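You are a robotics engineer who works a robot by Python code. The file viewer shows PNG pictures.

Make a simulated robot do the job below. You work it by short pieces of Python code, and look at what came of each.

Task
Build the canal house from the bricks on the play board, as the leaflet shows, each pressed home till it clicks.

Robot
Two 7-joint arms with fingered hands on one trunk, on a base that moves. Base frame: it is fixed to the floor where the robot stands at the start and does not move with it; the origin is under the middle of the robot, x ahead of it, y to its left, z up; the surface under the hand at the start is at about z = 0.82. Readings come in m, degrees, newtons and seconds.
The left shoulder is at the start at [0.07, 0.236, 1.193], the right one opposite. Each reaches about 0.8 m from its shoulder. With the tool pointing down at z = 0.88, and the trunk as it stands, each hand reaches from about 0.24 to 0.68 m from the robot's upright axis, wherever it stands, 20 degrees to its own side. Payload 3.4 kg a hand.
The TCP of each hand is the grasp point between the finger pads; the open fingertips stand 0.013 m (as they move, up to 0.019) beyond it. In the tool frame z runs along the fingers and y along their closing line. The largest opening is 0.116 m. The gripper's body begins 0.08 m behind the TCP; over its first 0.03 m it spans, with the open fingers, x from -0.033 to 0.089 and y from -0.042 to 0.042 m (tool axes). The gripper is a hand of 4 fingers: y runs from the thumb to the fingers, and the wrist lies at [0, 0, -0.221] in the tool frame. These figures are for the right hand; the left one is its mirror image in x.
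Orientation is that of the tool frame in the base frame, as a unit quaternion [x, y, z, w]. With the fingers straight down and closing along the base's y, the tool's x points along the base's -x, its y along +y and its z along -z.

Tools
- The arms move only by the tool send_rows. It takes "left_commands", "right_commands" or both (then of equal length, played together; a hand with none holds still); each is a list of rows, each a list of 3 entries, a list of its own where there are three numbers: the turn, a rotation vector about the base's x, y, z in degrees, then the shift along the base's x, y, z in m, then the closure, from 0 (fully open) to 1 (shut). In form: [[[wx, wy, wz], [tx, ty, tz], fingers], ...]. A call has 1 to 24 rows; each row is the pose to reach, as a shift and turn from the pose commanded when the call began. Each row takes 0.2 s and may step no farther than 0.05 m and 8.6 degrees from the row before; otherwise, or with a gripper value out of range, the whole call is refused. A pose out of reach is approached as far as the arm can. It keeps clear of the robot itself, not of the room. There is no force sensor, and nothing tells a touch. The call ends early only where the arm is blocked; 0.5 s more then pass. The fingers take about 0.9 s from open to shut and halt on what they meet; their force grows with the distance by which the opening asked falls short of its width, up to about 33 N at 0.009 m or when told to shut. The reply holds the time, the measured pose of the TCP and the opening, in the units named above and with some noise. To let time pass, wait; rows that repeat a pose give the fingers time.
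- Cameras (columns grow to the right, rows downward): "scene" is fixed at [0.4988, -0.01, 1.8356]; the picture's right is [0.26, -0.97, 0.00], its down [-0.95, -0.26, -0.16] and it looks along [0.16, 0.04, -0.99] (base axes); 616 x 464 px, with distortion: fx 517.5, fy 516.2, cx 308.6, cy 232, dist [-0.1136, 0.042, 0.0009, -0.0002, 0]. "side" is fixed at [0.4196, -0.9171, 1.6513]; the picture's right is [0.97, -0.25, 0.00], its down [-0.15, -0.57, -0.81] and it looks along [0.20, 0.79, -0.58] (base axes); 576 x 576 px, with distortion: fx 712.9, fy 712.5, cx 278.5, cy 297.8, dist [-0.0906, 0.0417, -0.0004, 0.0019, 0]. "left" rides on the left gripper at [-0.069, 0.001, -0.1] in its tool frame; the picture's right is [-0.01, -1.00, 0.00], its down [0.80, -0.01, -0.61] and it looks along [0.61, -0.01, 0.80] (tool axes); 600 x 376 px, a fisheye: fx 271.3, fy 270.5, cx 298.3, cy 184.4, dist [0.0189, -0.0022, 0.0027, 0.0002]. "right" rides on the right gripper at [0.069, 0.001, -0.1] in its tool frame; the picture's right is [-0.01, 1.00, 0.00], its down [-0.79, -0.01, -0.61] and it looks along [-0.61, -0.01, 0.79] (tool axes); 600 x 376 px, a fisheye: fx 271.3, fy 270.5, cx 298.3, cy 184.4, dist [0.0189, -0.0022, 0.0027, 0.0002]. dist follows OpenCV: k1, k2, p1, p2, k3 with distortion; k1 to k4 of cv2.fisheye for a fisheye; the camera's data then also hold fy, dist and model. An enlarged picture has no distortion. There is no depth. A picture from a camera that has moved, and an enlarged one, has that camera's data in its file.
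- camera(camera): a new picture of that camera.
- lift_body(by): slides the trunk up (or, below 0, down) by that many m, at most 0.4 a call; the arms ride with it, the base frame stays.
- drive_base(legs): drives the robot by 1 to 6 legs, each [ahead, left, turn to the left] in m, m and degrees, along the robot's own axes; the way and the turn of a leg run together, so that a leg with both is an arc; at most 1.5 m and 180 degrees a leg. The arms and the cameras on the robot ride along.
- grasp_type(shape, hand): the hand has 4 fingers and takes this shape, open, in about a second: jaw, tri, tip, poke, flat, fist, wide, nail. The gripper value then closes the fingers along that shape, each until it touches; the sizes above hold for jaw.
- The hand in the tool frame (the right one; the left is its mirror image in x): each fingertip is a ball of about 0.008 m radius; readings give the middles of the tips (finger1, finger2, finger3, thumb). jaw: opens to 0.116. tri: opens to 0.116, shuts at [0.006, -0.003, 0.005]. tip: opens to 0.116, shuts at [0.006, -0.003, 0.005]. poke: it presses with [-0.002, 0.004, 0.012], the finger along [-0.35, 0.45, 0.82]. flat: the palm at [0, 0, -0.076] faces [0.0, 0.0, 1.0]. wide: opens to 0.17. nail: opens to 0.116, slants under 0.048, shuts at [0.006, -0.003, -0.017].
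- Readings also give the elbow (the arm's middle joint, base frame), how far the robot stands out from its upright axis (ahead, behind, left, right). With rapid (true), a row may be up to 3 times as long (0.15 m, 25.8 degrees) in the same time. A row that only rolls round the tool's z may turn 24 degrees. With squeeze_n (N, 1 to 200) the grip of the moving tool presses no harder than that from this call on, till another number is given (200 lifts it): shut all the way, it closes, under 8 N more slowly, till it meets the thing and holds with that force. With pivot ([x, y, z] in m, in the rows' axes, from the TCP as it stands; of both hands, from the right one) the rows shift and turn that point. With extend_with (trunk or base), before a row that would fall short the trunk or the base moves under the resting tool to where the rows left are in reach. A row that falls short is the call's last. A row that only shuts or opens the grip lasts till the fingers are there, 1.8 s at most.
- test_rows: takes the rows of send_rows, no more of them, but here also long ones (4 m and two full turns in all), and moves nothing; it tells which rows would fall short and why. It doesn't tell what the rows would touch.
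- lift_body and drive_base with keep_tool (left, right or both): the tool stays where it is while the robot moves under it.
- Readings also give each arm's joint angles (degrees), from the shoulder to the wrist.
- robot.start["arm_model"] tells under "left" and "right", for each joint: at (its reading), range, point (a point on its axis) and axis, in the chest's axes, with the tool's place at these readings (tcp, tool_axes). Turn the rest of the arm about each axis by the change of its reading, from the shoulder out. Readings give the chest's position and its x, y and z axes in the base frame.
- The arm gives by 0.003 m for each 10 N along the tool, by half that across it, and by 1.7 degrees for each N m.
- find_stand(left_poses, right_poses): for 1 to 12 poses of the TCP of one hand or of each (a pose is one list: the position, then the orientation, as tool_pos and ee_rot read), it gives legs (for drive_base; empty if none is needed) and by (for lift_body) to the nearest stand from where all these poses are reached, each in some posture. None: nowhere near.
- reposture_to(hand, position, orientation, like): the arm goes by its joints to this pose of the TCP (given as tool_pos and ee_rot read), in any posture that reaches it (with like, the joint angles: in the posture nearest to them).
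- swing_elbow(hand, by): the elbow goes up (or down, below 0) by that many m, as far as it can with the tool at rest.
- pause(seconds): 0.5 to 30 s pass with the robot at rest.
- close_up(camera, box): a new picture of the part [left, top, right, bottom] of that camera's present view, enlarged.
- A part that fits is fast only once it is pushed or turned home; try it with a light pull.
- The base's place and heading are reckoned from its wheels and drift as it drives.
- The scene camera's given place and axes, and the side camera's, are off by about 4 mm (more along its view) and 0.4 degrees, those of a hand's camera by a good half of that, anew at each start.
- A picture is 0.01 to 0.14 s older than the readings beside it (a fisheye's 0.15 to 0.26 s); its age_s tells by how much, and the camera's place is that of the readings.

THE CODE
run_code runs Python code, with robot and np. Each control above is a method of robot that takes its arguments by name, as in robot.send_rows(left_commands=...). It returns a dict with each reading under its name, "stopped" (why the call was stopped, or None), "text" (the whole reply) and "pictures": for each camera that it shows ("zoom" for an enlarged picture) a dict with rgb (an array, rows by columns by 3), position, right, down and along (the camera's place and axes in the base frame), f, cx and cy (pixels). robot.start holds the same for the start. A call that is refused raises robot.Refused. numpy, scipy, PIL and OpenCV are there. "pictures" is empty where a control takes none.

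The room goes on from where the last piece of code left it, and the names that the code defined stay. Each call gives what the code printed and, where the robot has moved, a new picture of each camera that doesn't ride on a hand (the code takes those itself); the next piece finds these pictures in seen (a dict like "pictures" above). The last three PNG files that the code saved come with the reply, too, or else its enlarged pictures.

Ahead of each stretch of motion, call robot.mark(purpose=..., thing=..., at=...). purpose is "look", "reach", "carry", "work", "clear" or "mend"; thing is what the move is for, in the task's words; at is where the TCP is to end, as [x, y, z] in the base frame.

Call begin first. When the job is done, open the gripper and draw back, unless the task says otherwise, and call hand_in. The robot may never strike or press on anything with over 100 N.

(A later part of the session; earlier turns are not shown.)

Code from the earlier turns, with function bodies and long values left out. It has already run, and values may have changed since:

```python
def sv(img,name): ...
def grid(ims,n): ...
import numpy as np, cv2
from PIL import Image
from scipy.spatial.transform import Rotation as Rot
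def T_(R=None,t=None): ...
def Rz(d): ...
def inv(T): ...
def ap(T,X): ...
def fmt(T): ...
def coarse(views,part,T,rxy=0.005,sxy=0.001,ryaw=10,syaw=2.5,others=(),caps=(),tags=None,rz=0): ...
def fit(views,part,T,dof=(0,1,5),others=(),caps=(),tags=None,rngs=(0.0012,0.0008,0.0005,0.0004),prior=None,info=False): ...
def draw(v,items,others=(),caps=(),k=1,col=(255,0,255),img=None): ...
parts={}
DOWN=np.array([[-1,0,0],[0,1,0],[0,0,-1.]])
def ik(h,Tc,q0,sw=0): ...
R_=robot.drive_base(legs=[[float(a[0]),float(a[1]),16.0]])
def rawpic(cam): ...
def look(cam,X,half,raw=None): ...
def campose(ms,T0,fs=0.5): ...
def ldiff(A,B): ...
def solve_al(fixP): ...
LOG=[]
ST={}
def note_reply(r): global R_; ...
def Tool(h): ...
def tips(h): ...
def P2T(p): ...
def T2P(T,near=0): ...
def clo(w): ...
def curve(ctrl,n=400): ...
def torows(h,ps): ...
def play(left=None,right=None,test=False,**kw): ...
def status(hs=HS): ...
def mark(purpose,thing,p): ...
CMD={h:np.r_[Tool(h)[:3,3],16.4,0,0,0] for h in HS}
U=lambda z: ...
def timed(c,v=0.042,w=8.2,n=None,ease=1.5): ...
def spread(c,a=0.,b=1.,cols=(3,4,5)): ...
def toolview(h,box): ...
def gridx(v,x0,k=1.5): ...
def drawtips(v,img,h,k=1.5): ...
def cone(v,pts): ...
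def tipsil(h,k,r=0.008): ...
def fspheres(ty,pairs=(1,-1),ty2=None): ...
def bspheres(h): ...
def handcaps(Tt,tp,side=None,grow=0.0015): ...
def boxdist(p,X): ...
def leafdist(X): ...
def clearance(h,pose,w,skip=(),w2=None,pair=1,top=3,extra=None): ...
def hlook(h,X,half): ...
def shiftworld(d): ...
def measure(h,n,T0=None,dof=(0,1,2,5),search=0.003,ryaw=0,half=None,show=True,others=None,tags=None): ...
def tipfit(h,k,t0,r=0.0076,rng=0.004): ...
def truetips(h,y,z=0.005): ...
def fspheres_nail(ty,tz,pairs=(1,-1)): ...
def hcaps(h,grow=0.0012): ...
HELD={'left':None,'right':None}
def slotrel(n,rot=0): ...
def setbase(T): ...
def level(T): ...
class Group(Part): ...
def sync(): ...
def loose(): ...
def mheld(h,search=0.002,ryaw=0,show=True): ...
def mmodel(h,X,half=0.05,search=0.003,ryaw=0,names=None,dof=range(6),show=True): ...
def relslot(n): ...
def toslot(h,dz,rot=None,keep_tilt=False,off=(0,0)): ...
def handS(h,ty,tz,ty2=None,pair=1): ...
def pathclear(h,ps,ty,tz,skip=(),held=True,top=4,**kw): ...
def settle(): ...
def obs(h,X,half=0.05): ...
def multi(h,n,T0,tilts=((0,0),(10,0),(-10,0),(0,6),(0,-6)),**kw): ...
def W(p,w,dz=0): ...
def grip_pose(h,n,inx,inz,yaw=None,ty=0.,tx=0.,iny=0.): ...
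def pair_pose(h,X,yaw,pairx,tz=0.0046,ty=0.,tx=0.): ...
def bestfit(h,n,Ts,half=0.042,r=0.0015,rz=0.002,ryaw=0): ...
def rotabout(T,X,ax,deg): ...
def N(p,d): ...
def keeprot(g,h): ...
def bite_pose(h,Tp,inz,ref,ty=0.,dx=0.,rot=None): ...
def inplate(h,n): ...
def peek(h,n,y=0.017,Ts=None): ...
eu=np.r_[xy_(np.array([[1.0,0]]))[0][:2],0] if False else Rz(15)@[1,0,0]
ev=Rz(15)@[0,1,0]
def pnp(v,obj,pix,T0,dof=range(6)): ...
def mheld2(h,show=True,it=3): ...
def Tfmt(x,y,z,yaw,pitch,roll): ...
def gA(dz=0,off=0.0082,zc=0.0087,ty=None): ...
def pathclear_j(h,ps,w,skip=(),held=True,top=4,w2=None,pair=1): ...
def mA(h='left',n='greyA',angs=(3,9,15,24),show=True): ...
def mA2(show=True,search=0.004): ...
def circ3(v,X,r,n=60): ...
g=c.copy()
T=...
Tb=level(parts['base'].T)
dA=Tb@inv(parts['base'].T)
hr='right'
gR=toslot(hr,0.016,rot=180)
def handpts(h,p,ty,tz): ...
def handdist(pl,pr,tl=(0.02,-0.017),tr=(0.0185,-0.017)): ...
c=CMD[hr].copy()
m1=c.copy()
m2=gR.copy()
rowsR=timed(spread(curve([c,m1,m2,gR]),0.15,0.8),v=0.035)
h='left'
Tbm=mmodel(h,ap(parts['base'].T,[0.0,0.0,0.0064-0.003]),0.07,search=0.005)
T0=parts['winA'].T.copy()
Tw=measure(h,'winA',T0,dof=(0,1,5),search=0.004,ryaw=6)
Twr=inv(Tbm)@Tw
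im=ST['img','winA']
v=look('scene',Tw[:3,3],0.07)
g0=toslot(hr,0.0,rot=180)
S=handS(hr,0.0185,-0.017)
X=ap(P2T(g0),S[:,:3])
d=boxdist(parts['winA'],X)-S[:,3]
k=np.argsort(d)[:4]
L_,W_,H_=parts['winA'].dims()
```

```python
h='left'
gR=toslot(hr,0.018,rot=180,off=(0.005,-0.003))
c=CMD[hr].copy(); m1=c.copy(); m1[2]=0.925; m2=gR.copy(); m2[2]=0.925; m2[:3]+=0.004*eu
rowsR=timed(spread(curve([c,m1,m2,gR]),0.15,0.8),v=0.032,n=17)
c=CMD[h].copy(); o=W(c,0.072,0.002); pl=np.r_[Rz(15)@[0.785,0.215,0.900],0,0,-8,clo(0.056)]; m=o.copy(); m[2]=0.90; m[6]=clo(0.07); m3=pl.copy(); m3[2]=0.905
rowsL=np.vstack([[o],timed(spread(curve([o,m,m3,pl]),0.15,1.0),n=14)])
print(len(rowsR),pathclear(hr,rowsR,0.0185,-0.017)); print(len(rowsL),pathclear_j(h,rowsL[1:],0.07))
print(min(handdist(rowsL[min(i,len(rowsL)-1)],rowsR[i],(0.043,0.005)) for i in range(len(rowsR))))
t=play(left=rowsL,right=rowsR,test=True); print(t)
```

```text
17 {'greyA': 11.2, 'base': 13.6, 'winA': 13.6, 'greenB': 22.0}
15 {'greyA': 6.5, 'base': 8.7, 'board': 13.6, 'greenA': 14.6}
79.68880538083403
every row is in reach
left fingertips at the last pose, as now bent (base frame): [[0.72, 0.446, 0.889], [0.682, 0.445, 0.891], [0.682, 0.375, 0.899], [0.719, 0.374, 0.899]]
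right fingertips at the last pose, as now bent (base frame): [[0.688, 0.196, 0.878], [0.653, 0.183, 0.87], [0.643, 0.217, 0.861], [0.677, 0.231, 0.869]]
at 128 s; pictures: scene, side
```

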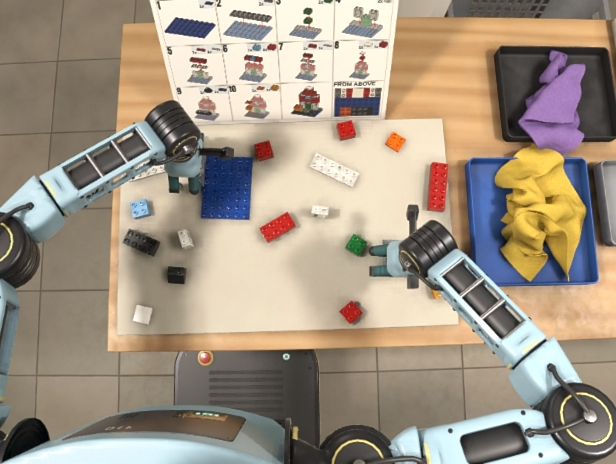

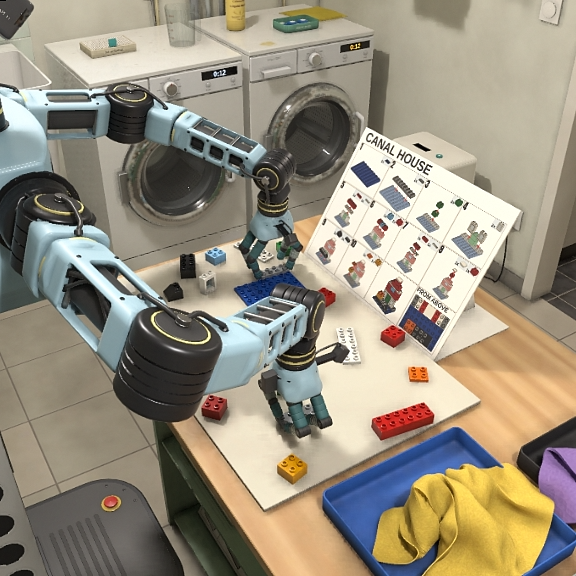

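```python
def torows(h,ps):
    T0=P2T(CMD[h]); out=[]
    for p in ps:
        T=P2T(p); out.append([[float(x) for x in np.degrees(Rot.from_matrix(T[:3,:3]@T0[:3,:3].T).as_rotvec())],[float(x) for x in p[:3]-CMD[h][:3]],float(np.clip(p[6],0,1))])
        if abs(p[6]-CMD[h][6])<1e-7: out[-1][2]=float(CMD[h][6]); p[6]=CMD[h][6]
    return out
mark('carry','grey 2x4 plate',toslot(hr,0.0,rot=180))
play(left=rowsL,right=rowsR); settle(); status()
h='right'
T=mheld2(h); Tbm=mmodel(h,ap(parts['base'].T,[0.0,0.0,0.0064]),0.06,search=0.005,ryaw=2); print('rel',fmt(relslot('greyB')[0]))
sv(grid([ST['img','greyB'],ST['img','model']],2),'a.png'); Image.fromarray(ST[h,'raw']['rgb']).resize((1200,752),Image.LANCZOS).save('b.png')
```

```text
left t 133.1 at [700.7 409.2 898.9] [-0.25  0.14 -7.92] err [-1.92 -1.62 -1.06] [-0.25  0.14  0.08] open 0.0557 q [84.5, 32.4, -95.9, 72.4, -84.4, 77.2, -67.6]
   tips [[-18.8, 35.8, 5.3], [18.9, 36.4, 4.0], [18.9, -36.4, 4.6], [-18.9, -36.0, 3.2]]
right t 133.1 at [671.5 203.9 853.8] [200.51  11.35  14.82] err [ 1.2  -0.64  0.38] [-0.04  0.02 -0.07] open 0.0211 q [75.5, 11.7, -97.3, 88.4, -118.8, 91.2, -12.5]
   tips [[18.6, 18.2, -17.1], [-19.3, 19.1, -17.2], [-20.2, -17.6, -16.4], [19.3, -19.8, -16.1]]
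right greyB d [0.07 0.02 0.13] xyz   677.78   237.12   852.19  yaw -167.20 pitch   2.93 roll   4.54 n 178/332 med 0.61
   in tool xyz    17.86   -28.23    -2.47  yaw -174.57 pitch  10.03 roll 171.10 moved [-1.04  0.31  0.93]
right model d [-1.67 -0.27 -1.36] xyz   709.73   215.73   827.44  yaw   13.39 pitch  -0.07 roll  -0.08 n 1313/1338 med 0.23
rel xyz     5.90    -3.83    18.42  yaw   -0.59 pitch  -2.85 roll  -4.47
at 133 s; pictures: scene, side, a.png, b.png
```

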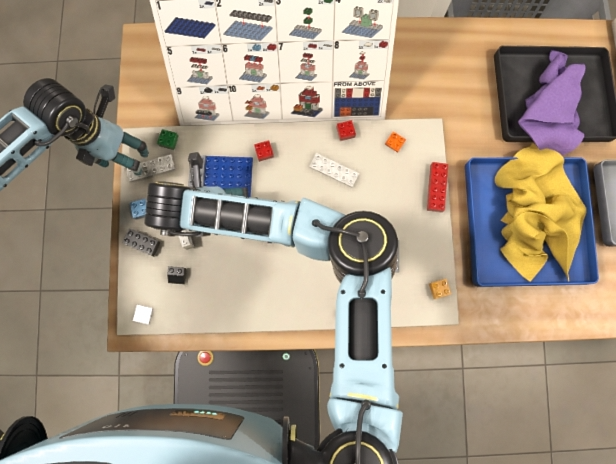

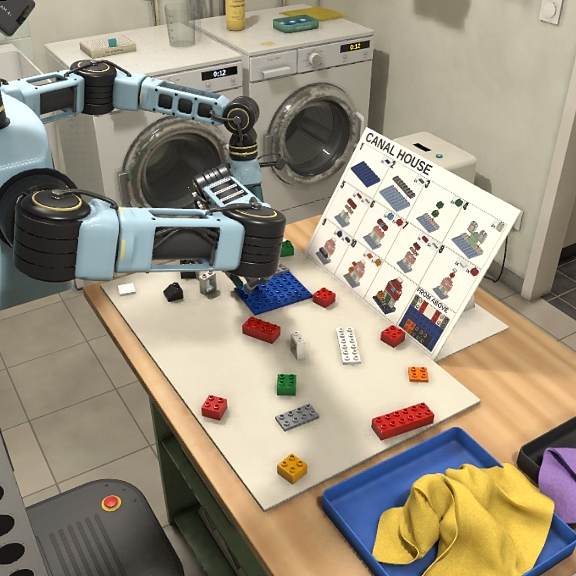

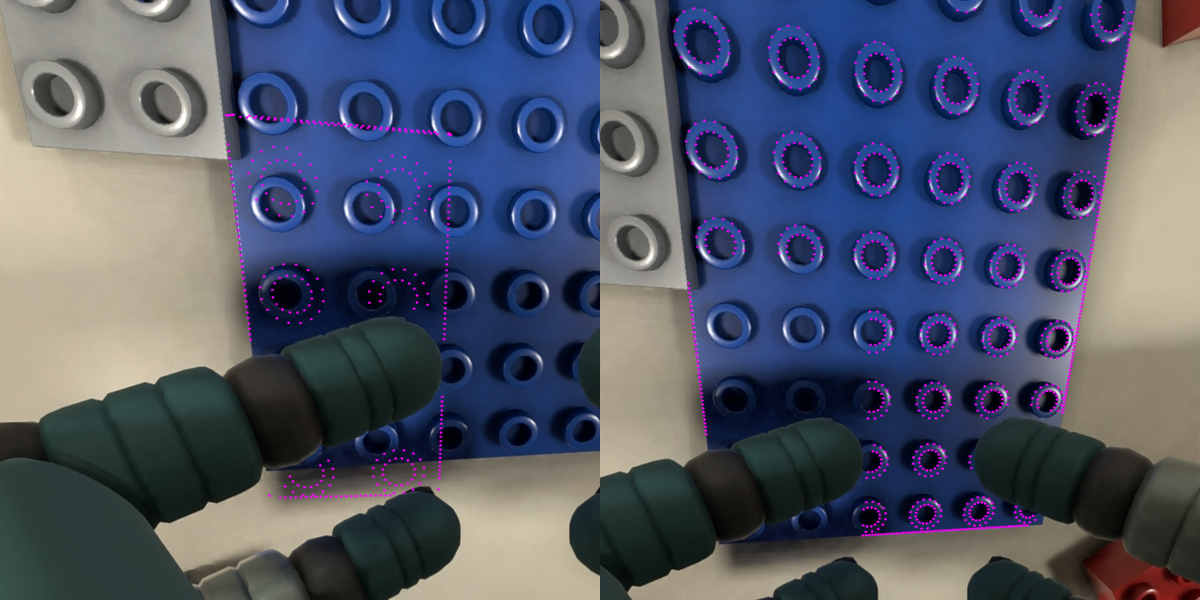

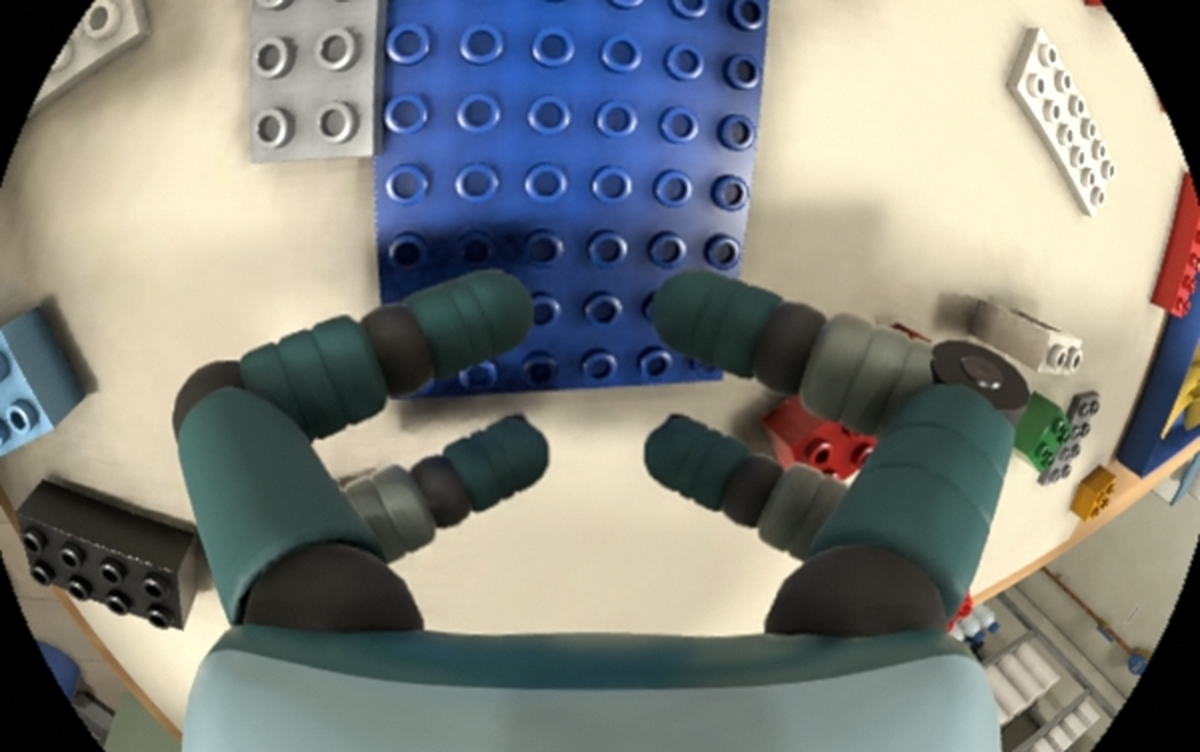

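```python
HELD['right']=None
Tbm=parts['base'].T; parts['greyA'].T=Tbm@inv(Tb)@parts['greyA'].T
T=measure(h,'greyA',dof=range(6),search=0.003,ryaw=2); parts['greyA'].T=T; print('rel',fmt(relslot('greyA')[0]))
# greyB from the side camera
T0=level(parts['greyB'].T); T0[:3,3]=[0.665,-0.118,0.828]; vs=look('side',T0[:3,3],0.07); best=None
for yw in range(-40,41,20):
    Tt=coarse([vs],parts['greyB'],T0@T_(Rz(yw)),rxy=0.024,sxy=0.0015,rz=0,ryaw=10,syaw=3,others=[],caps=[])
    Tt,st,ms=fit([vs],parts['greyB'],Tt,dof=(0,1,5),others=[],caps=[],info=True)
    if best is None or st['n']/(0.2+st['med'])>best[0]: best=(st['n']/(0.2+st['med']),Tt,st)
parts['greyB'].T=best[1]; print(fmt(best[1]),best[2])
sv(grid([ST['img','greyA'],cv2.resize(draw(vs,[(parts['greyB'],best[1])],[],[]),(600,600))],2),'a.png')
def hold_pose(h,Tp,inx,inz,ref,iny=0.0):
    """tool aligned with the part (x along the part's long axis), part origin at (inx,iny,inz) in the tool"""
    out=[]
    for k in(0,180):
        Tt=Tp@T_(Rz(k))@T_(DOWN); Tt[:3,3]=Tp[:3,3]-Tt[:3,:3]@[inx,iny,inz]; out.append(T2P(Tt,ref))
    return np.r_[min(out,key=lambda p:abs(p[3]-ref)),CMD[h][6]]
g=hold_pose(h,T,0.008,-0.0012,193); print(np.round(g,4),pathclear(h,[g],0.019,-0.017,skip=['greyA'],top=5))
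print(handdist(CMD['left'],g,(0.036,0.005)))
```

```text
right greyA d [ 0.01 -0.05 -0.07] xyz   725.63   281.99   831.00  yaw -166.86 pitch   0.05 roll  12.48 n 447/449 med 0.24
rel xyz    -1.19    28.77    -2.79  yaw   -0.24 pitch   0.02 roll -12.40
xyz   662.76  -128.36   828.00  yaw -166.61 pitch   0.00 roll   0.00 {'n': 501, 'nvis': 508, 'med': 0.14763647436025307}
[7.179000e-01 2.799000e-01 8.298000e-01 1.931437e+02 4.910000e-02
 1.247720e+01 8.190000e-01] {'base': 4.4, 'whiteA': 9.4, 'greenA': 29.8, 'lblue': 38.5, 'leaflet': 59.0}
-0.3908922801148934
at 133 s; pictures: a.png
```

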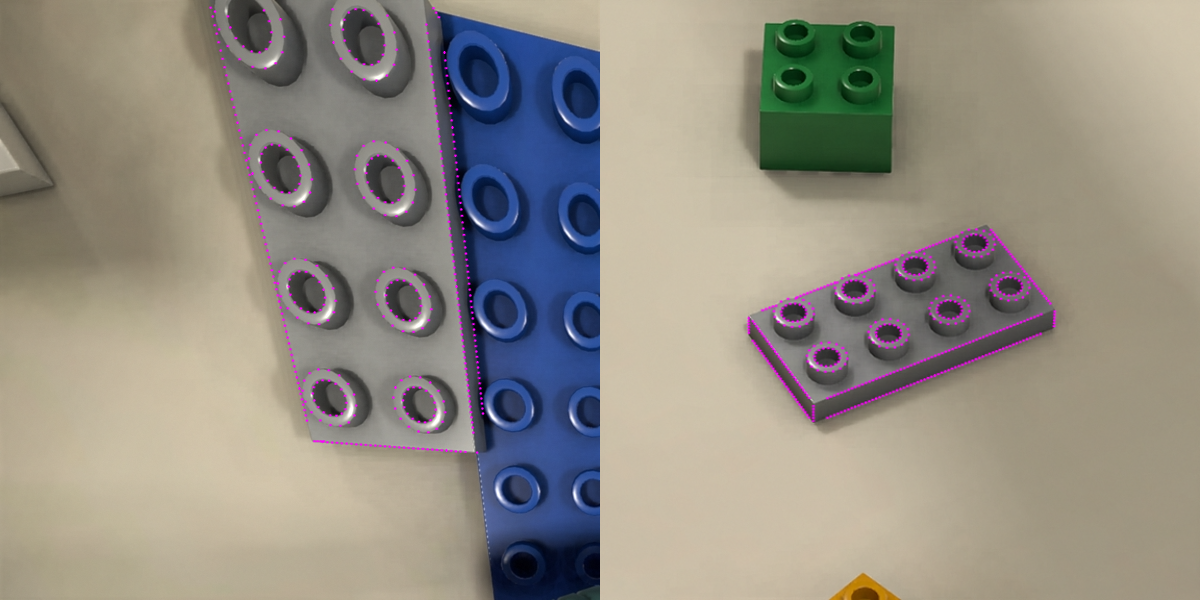

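```python
pl=CMD['left'].copy(); pl[:3]+=0.055*ev
gh=W(hold_pose(h,T,0.008,0.0045,193),0.021); c=CMD[h].copy(); m=gh.copy(); m[2]=c[2]+0.002
rowsR=timed(curve([c,m,gh]),n=7); rowsL=timed(curve([CMD['left'],pl]),n=4)
print(pathclear(h,rowsR,0.0185,-0.017),handdist(pl,gh,(0.036,0.005))); t=play(left=rowsL,right=rowsR,test=True); print(t[:150])
assert t.startswith('every')
mark('mend','grey 2x4 plate',g)
play(left=rowsL,right=rowsR,squeeze_n=3); settle(); status(['right'])
def mpart(h,n,search=0.002,ryaw=0,dof=range(6)):
    T=measure(h,n,dof=dof,search=search,ryaw=ryaw,show=False); T=measure(h,n,T,dof=dof,search=0); parts[n].T=T
    Hh=inv(P2T(CMD[h]))@T; print('   in tool',fmt(Hh)); print('   tips in part',(ap(inv(Hh),tips(h))*1000).round(1).tolist()); return T
T=mpart(h,'greyA',0.003); sv(ST['img','greyA'],'a.png')
```

```text
{'greyA': 4.4, 'base': 10.0, 'whiteA': 14.2, 'winA': 17.4} 51.16970306396808
every row is in reach
left fingertips at the last pose, as now bent (base frame): [[0.706, 0.499, 0.889], [0.668, 0.499, 0.89], [0.668, 0.427, 0.9], [
right t 135.6 at [718.1 281.3 836. ] [193.39   0.    12.63] err [0.46 0.19 0.65] [ 0.25 -0.05  0.15] open 0.0211 q [74.3, -21.7, -94.4, 21.2, -105.4, 86.2, -41.5]
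   tips [[18.6, 18.2, -17.1], [-19.3, 19.1, -17.2], [-20.2, -17.6, -16.4], [19.3, -19.8, -16.1]]
right greyA d [0.01 0.02 0.04] xyz   724.13   282.30   830.63  yaw -167.11 pitch   0.20 roll  12.44 n 408/425 med 0.28
   in tool xyz     6.61    -0.71     4.73  yaw -179.72 pitch  -0.09 roll 179.96
   tips in part [[-12.1, 18.8, 21.8], [25.8, 19.9, 22.0], [26.9, -16.8, 21.2], [-12.6, -19.2, 20.8]]
at 136 s; pictures: scene, side, a.png
```

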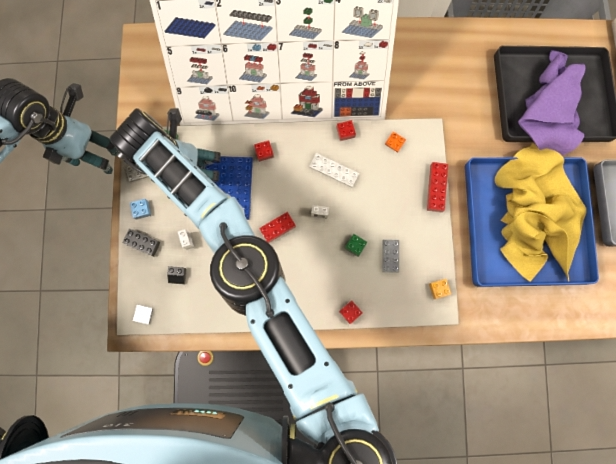

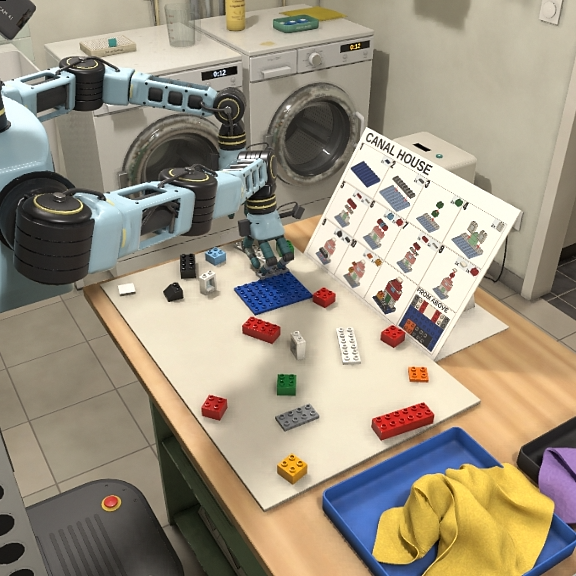

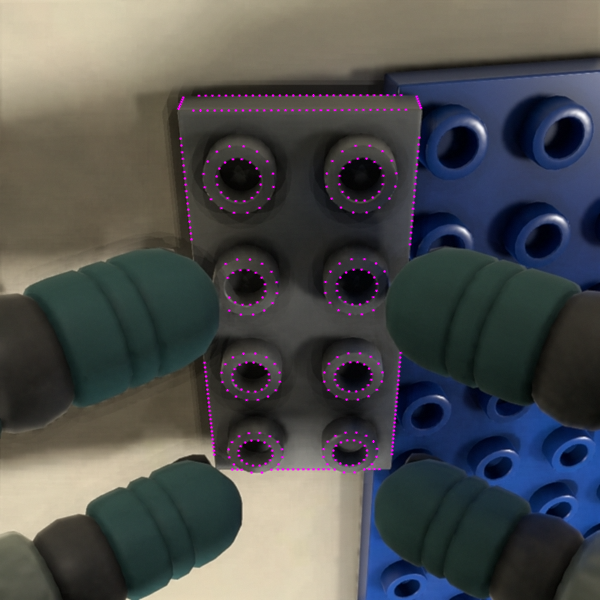

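```python
c=CMD[h].copy(); g=W(hold_pose(h,T,0.0078,-0.0007,193),0.0175)
play(right=timed(curve([c,g]),n=3)); settle(); status(['right'])
T=mpart(h,'greyA',0.002); sv(ST['img','greyA'],'a.png')
```

```text
right t 137.4 at [718.  279.7 830.4] [192.95   0.39  12.59] err [ 1.45 -0.7   0.45] [0.06 0.19 0.15] open 0.0172 q [73.9, -19.9, -94.7, 24.6, -105.7, 85.8, -39.3]
   tips [[19.3, 17.3, -16.9], [-20.1, 17.1, -16.3], [-19.1, -17.0, -16.9], [18.9, -16.1, -18.2]]
right greyA d [ 0.   -0.02  0.01] xyz   725.08   282.71   830.59  yaw -166.99 pitch   0.03 roll  12.46 n 357/375 med 0.24
   in tool xyz     8.82    -0.20    -0.70  yaw  179.84 pitch   0.15 roll -179.98
   tips in part [[-10.4, 17.5, 16.2], [29.0, 17.2, 15.5], [27.9, -16.9, 16.1], [-10.1, -15.9, 17.5]]
at 137 s; pictures: scene, side, a.png
```

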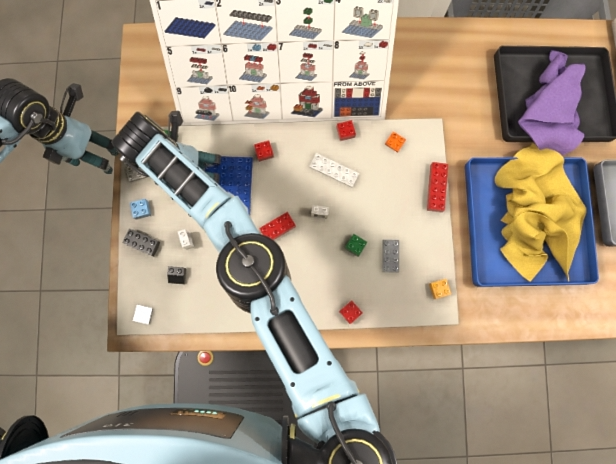

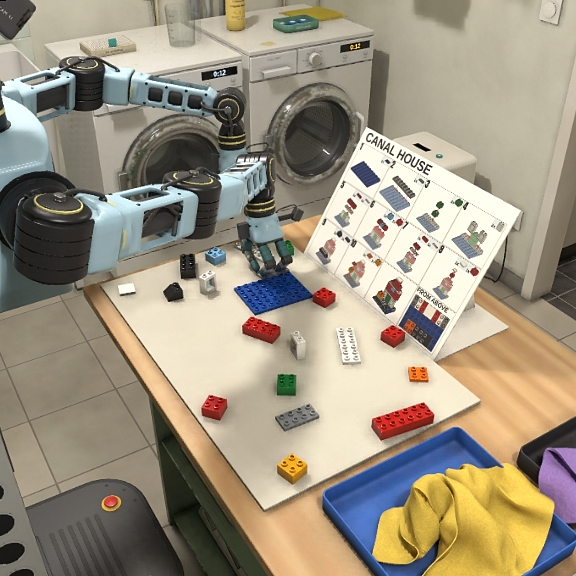

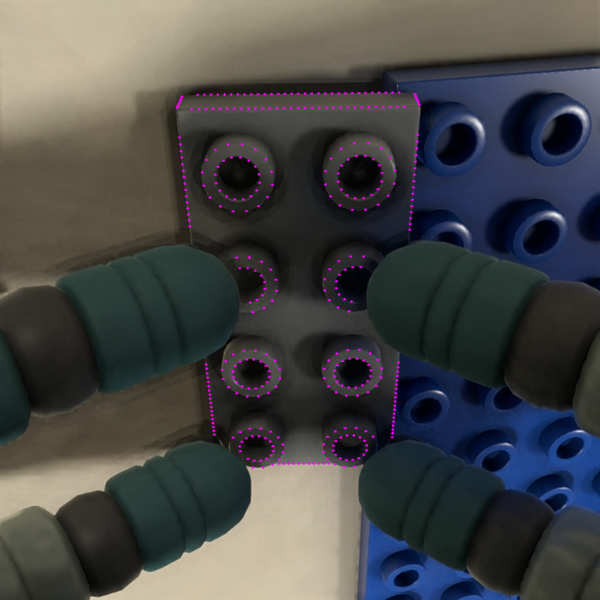

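```python
c=CMD[h].copy(); p=c.copy(); p[:3]+=P2T(c)[:3,0]*0.0008; q=p.copy(); q[6]=1.0
play(right=[p,q],squeeze_n=3); print((tips(h)*1000).round(1).tolist()); settle(); status(['right'])
T=mpart(h,'greyA',0.002); sv(ST['img','greyA'],'a.png')
```

```text
[[19.8, 12.9, -18.0], [-19.0, 13.9, -17.9], [-18.7, -14.7, -16.4], [17.9, -10.8, -17.3]]
right t 138.9 at [717.8 280.5 833. ] [193.04   0.31  12.47] err [ 0.45 -0.1   3.09] [0.15 0.11 0.03] open 0.0074 q [73.9, -20.2, -94.7, 24.1, -105.7, 85.8, -39.5]
   tips [[20.1, 10.0, -19.5], [-18.9, 9.6, -19.7], [-19.5, -9.8, -19.2], [19.2, -9.6, -19.3]]
right greyA d [ 0.02 -0.12  0.05] xyz   726.34   283.66   829.88  yaw -164.73 pitch  -0.08 roll  12.51 n 267/277 med 0.33
   in tool xyz     9.45    -0.98    -0.14  yaw  177.62 pitch  -0.24 roll -179.93
   tips in part [[-10.3, 11.4, 19.3], [28.7, 9.4, 19.7], [28.5, -10.0, 19.2], [-10.2, -8.2, 19.1]]
at 139 s; pictures: scene, side, a.png
```

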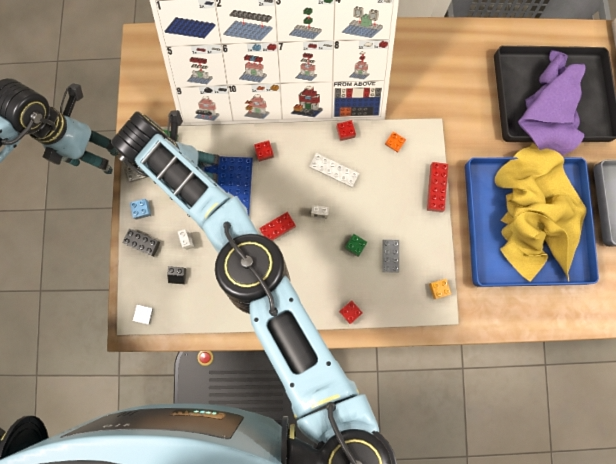

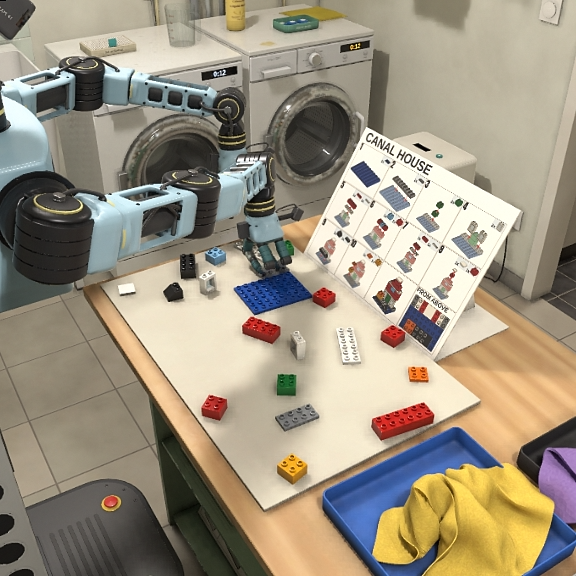

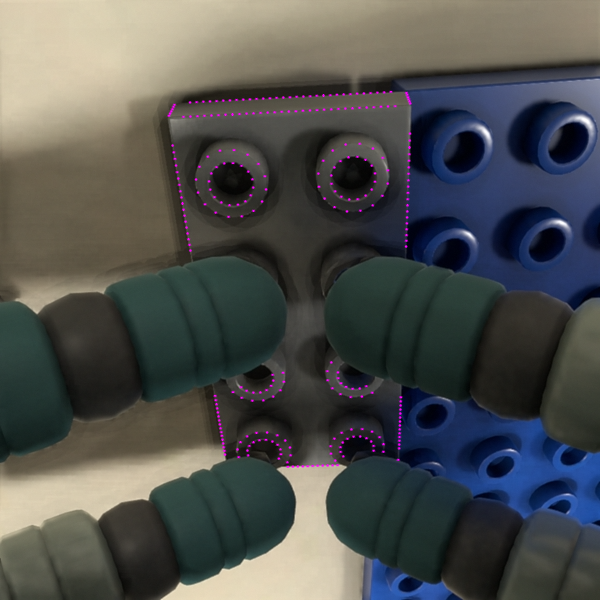

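```python
Tc=P2T(CMD[h]); ims=[]
def gam(im,g=0.55): im=im.astype(float); return (np.clip(im/np.percentile(im,99.5),0,1)**g*255).astype(np.uint8)
v=hlook(h,ap(Tc,[-0.019,0,-0.014]),0.022); VN=v
im=cv2.resize(gam(v.rgb),None,fx=2,fy=2,interpolation=cv2.INTER_CUBIC); Image.fromarray(im).save('a.png')
X=ap(Tc,[0,0,-0.014]); v=look('side',X,0.04); VS=v; Image.fromarray(cv2.resize(gam(v.rgb),None,fx=2,fy=2,interpolation=cv2.INTER_CUBIC)).save('b.png')
v=look('left',X,0.045,ST['left','raw']); VL=v
if v is not None: Image.fromarray(cv2.resize(gam(v.rgb),None,fx=2,fy=2,interpolation=cv2.INTER_CUBIC)).save('c.png')
```

```text
at 139 s; pictures: a.png, b.png, c.png
```

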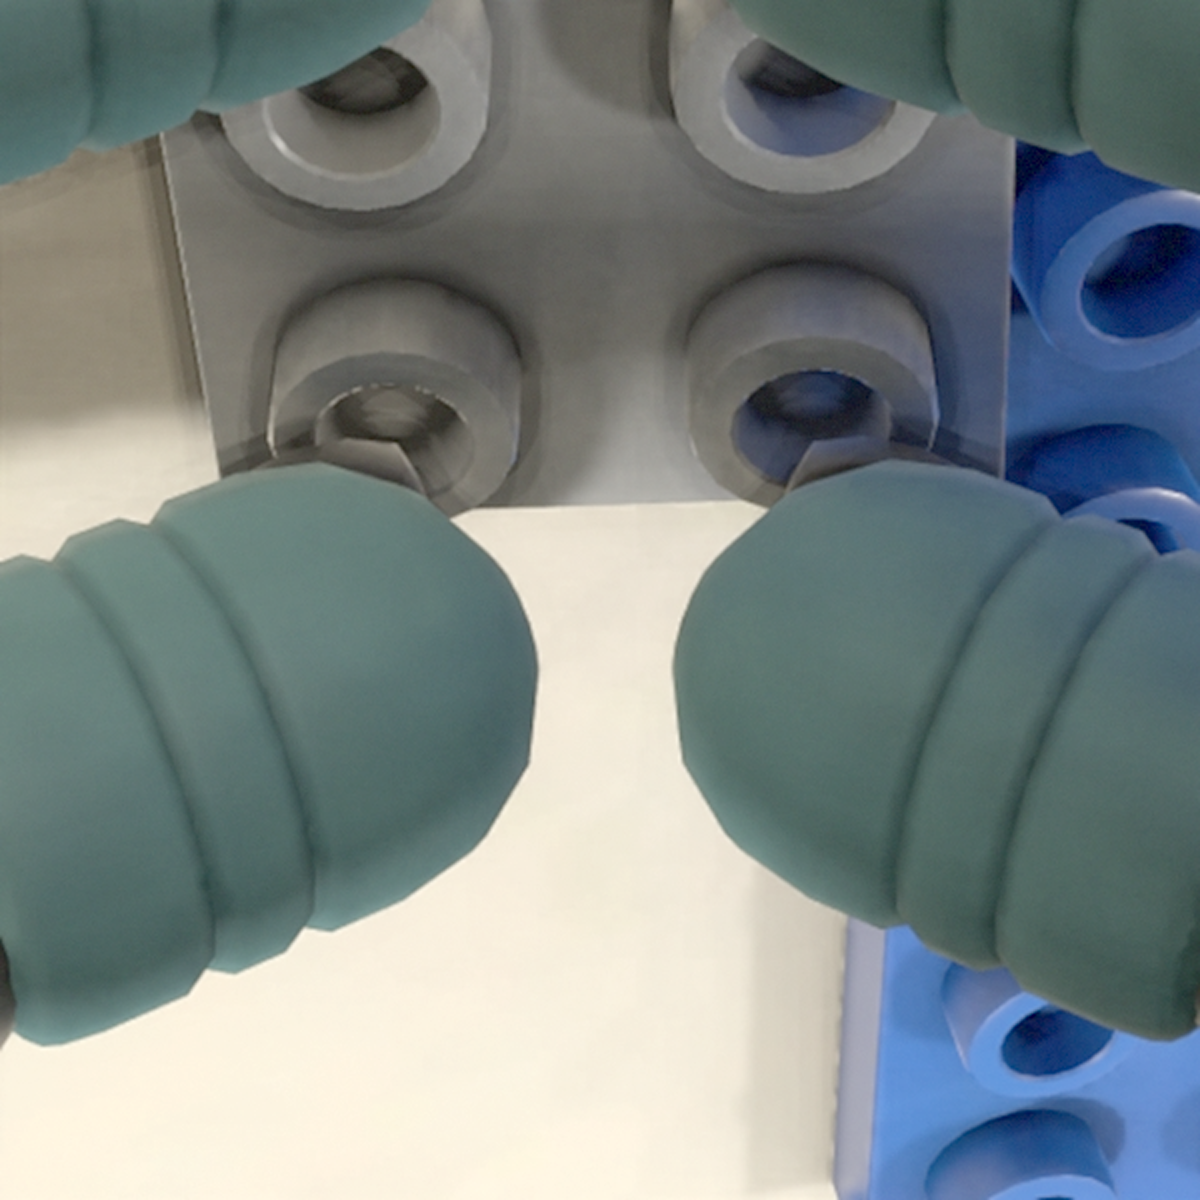

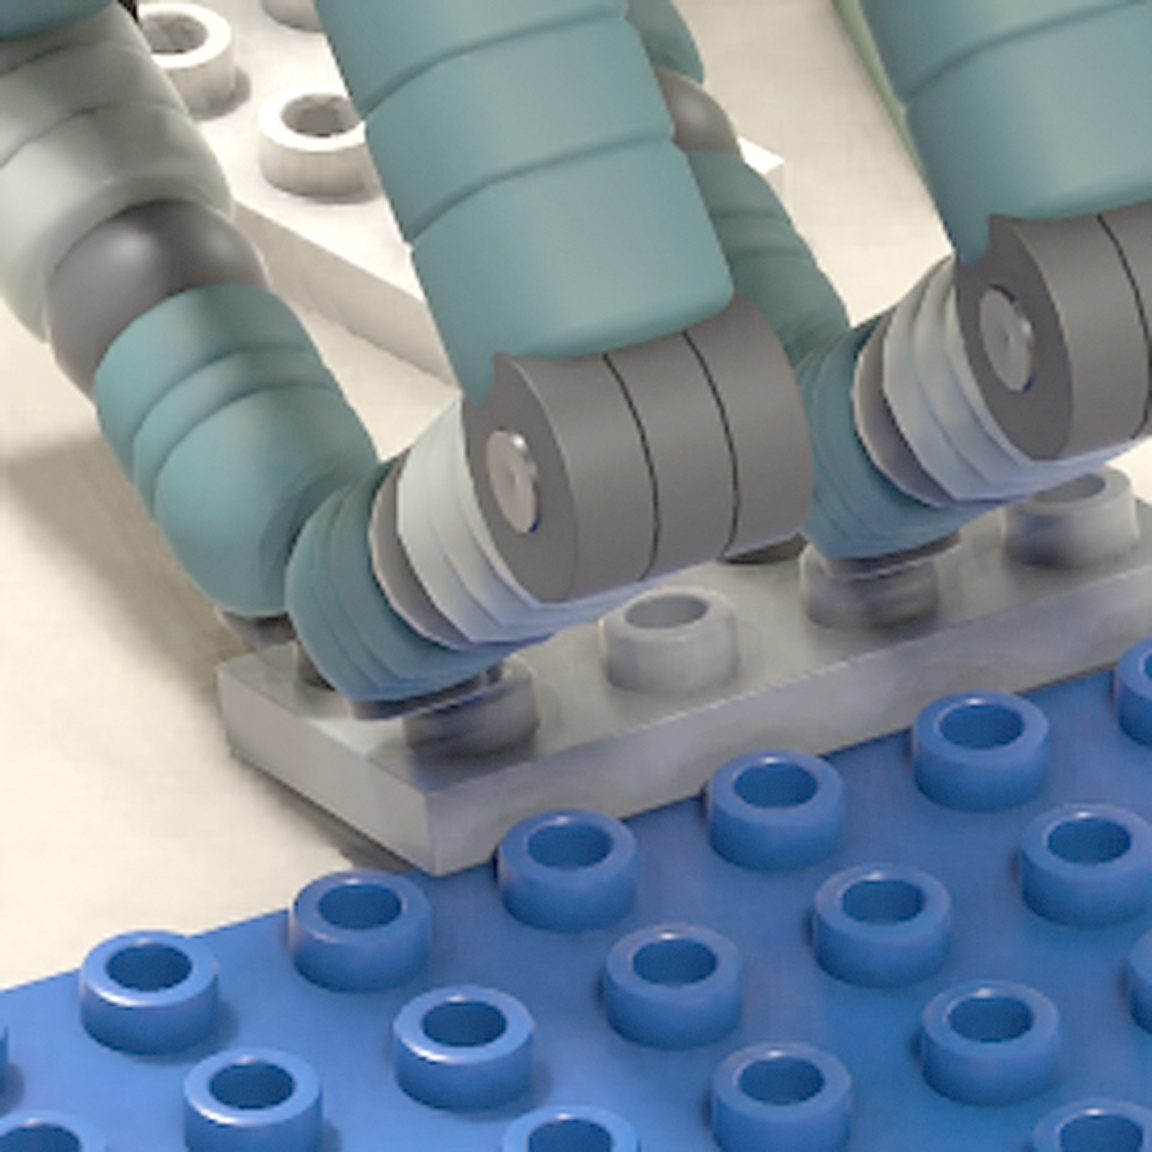

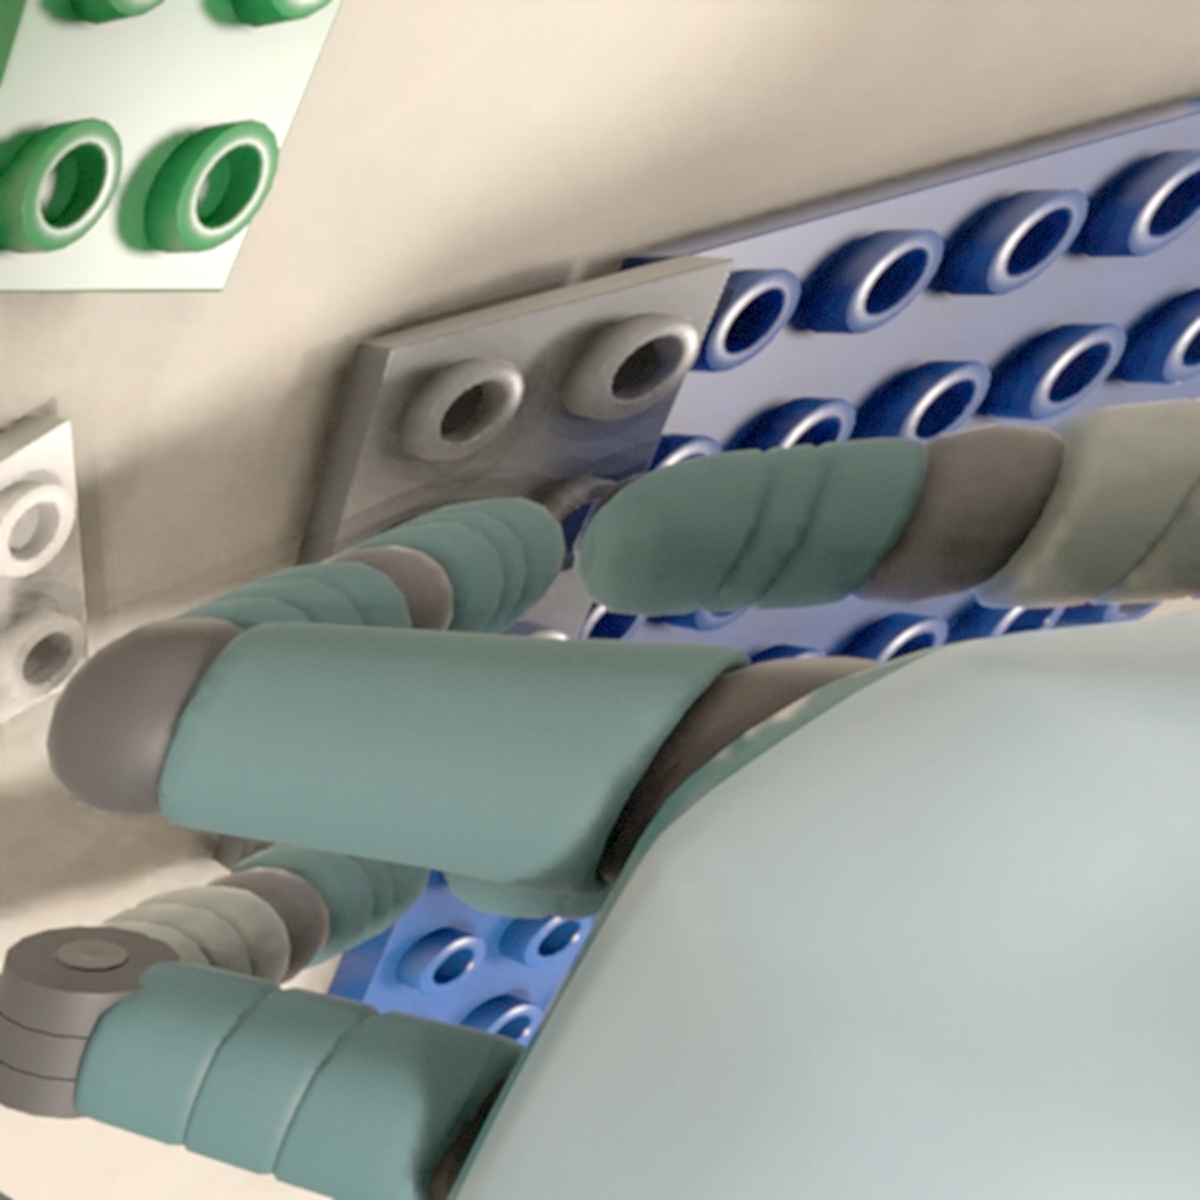

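```python
T=parts['greyA'].T.copy(); T[2,3]+=0.0007+0.0  # the hand was pushed up when this was measured
Tq=T.copy(); Tq[:3,3]=parts['greyA'].T[:3,3]+T[:3,2]*0.0010
c=CMD[h].copy()
up_=W(hold_pose(h,Tq,0.0078,0.0055,193),0.006); op=W(up_,0.0185); dn=W(hold_pose(h,Tq,0.0078,-0.0002,193),0.0185)
play(right=np.vstack([[up_],[op],timed(curve([op,dn]),n=3)]),squeeze_n=5); settle(); status(['right'])
T=mpart(h,'greyA',0.002); sv(ST['img','greyA'],'a.png')
```

```text
right t 140.8 at [718.7 280.6 836. ] [1.9518e+02 1.3000e-01 1.2620e+01] err [-0.02 -1.21  5.3 ] [-0.09  0.21  0.11] open 0.0179 q [74.4, -20.7, -94.7, 23.4, -105.6, 86.0, -41.9]
   tips [[19.5, 17.2, -17.1], [-19.5, 16.8, -17.0], [-18.6, -16.9, -17.8], [19.6, -17.6, -17.4]]
right greyA d [-0.    0.    0.01] xyz   725.66   283.27   826.10  yaw -164.57 pitch  -0.67 roll  11.67 n 387/407 med 0.26
   in tool xyz     7.05    -0.62     4.53  yaw  179.71 pitch   0.54 roll 179.16
   tips in part [[-12.2, 17.6, 22.0], [26.8, 17.0, 21.5], [25.8, -16.7, 21.9], [-12.4, -17.2, 21.8]]
at 141 s; pictures: scene, side, a.png
```

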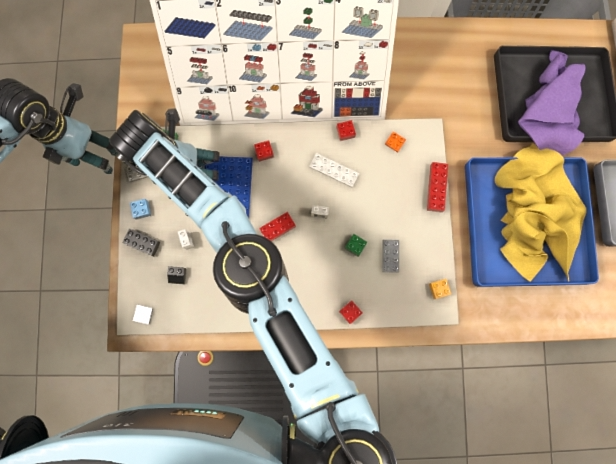

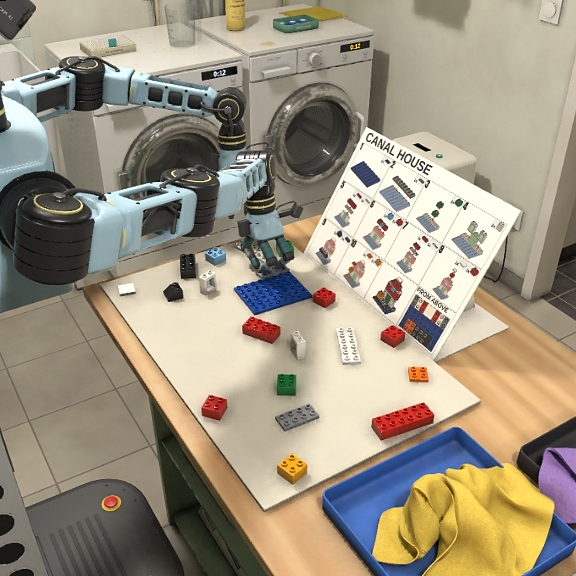

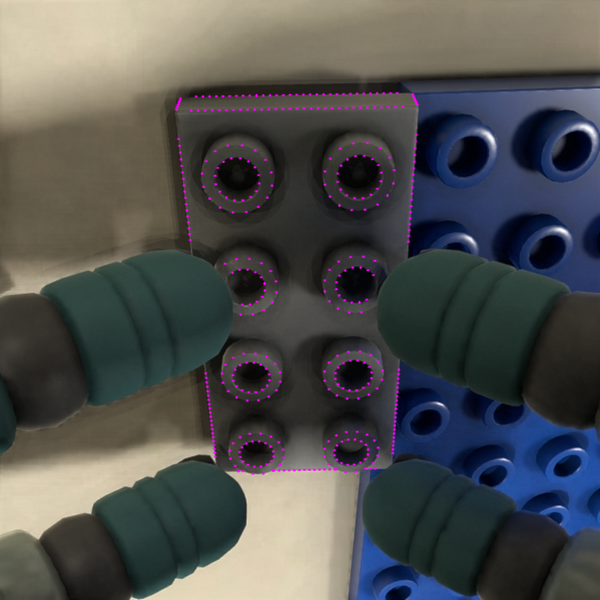

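```python
for e in LOG[-12:]:
    r=e['r']; c=e['cmd']['right']; print(r['time'],r['stopped'],np.round((np.array(r['right_tool_pos'])-c[:3])*1000,1),np.round(c[:3]*1000,1),r['right_opening'],r['chest position'])
print(np.round(up_,4),np.round(dn,4)); print(sorted(LOG[-2]['r'].keys()))
print(robot.test_rows(right_commands=[[[0,0,0],[0,0,-0.001],float(CMD['right'][6])]])['text'])
print(np.round(ap(P2T(CMD['right']),tips('right')),4).tolist())
```

```text
127.2 None [-1.4 -0.4  0.3] [ 653.4 -151.   840.8] 0.0211 [0.215, 0.0999, 1.1959]
127.7 None [-1.4 -0.6  0.3] [ 653.4 -151.   840.8] 0.0211 [0.2152, 0.0998, 1.1958]
132.6 None [-0.4 -0.1  0.4] [670.3 204.5 853.4] 0.0211 [0.2166, 0.1021, 1.1992]
133.1 None [-0.3 -0.1  0.4] [670.3 204.5 853.4] 0.0211 [0.2166, 0.1021, 1.1992]
135.1 None [ 1.1 -0.8  1.5] [717.6 281.1 835.4] 0.0211 [0.2163, 0.1041, 1.194]
135.6 None [ 1.1 -0.7  1.3] [717.6 281.1 835.4] 0.0211 [0.2163, 0.1042, 1.194]
136.9 None [-0.4 -0.   1.5] [716.6 280.4 829.9] 0.0172 [0.2161, 0.1044, 1.194]
137.4 None [-0.4 -0.   1.5] [716.6 280.4 829.9] 0.0172 [0.2162, 0.1043, 1.194]
138.4 None [ 0.7 -1.7  2.6] [717.3 280.6 829.9] 0.0099 [0.2158, 0.1039, 1.1941]
138.9 None [-0.  -0.7  2.4] [717.3 280.6 829.9] 0.0074 [0.2158, 0.1044, 1.194]
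140.3 None [0.  0.1 6.1] [718.8 281.8 830.7] 0.0177 [0.2162, 0.1043, 1.194]
140.8 None [0.1 0.  6.1] [718.8 281.8 830.7] 0.0179 [0.2162, 0.1043, 1.194]
[ 7.184000e-01  2.830000e-01  8.362000e-01  1.952678e+02 -7.960000e-02
  1.250750e+01  9.483000e-01] [ 7.188000e-01  2.818000e-01  8.307000e-01  1.952678e+02 -7.960000e-02
  1.250750e+01  8.405000e-01]
['chest axes', 'chest position', 'left_ee_rot', 'left_elbow', 'left_fingertips', 'left_joint angles', 'left_opening', 'left_shape', 'left_tool_pos', 'right hand out of reach, approached as far as the arm can', "right joints allow a turn about the tool's z of", 'right_ee_rot', 'right_elbow', 'right_fingertips', 'right_joint angles', 'right_opening', 'right_shape', 'right_tool_pos', 'robot x, y, heading', 'stands out', 'stopped', 'time', 'trunk travel left (down, up)']
every row is in reach
right fingertips at the last pose, as now bent (base frame): [[0.74, 0.273, 0.855], [0.703, 0.263, 0.855], [0.695, 0.295, 0.848], [0.732, 0.305, 0.848]]
[[0.7411, 0.2743, 0.8511], [0.7033, 0.2644, 0.8509], [0.6955, 0.2965, 0.8444], [0.7322, 0.3072, 0.8438]]
at 141 s; pictures: scene, side
```

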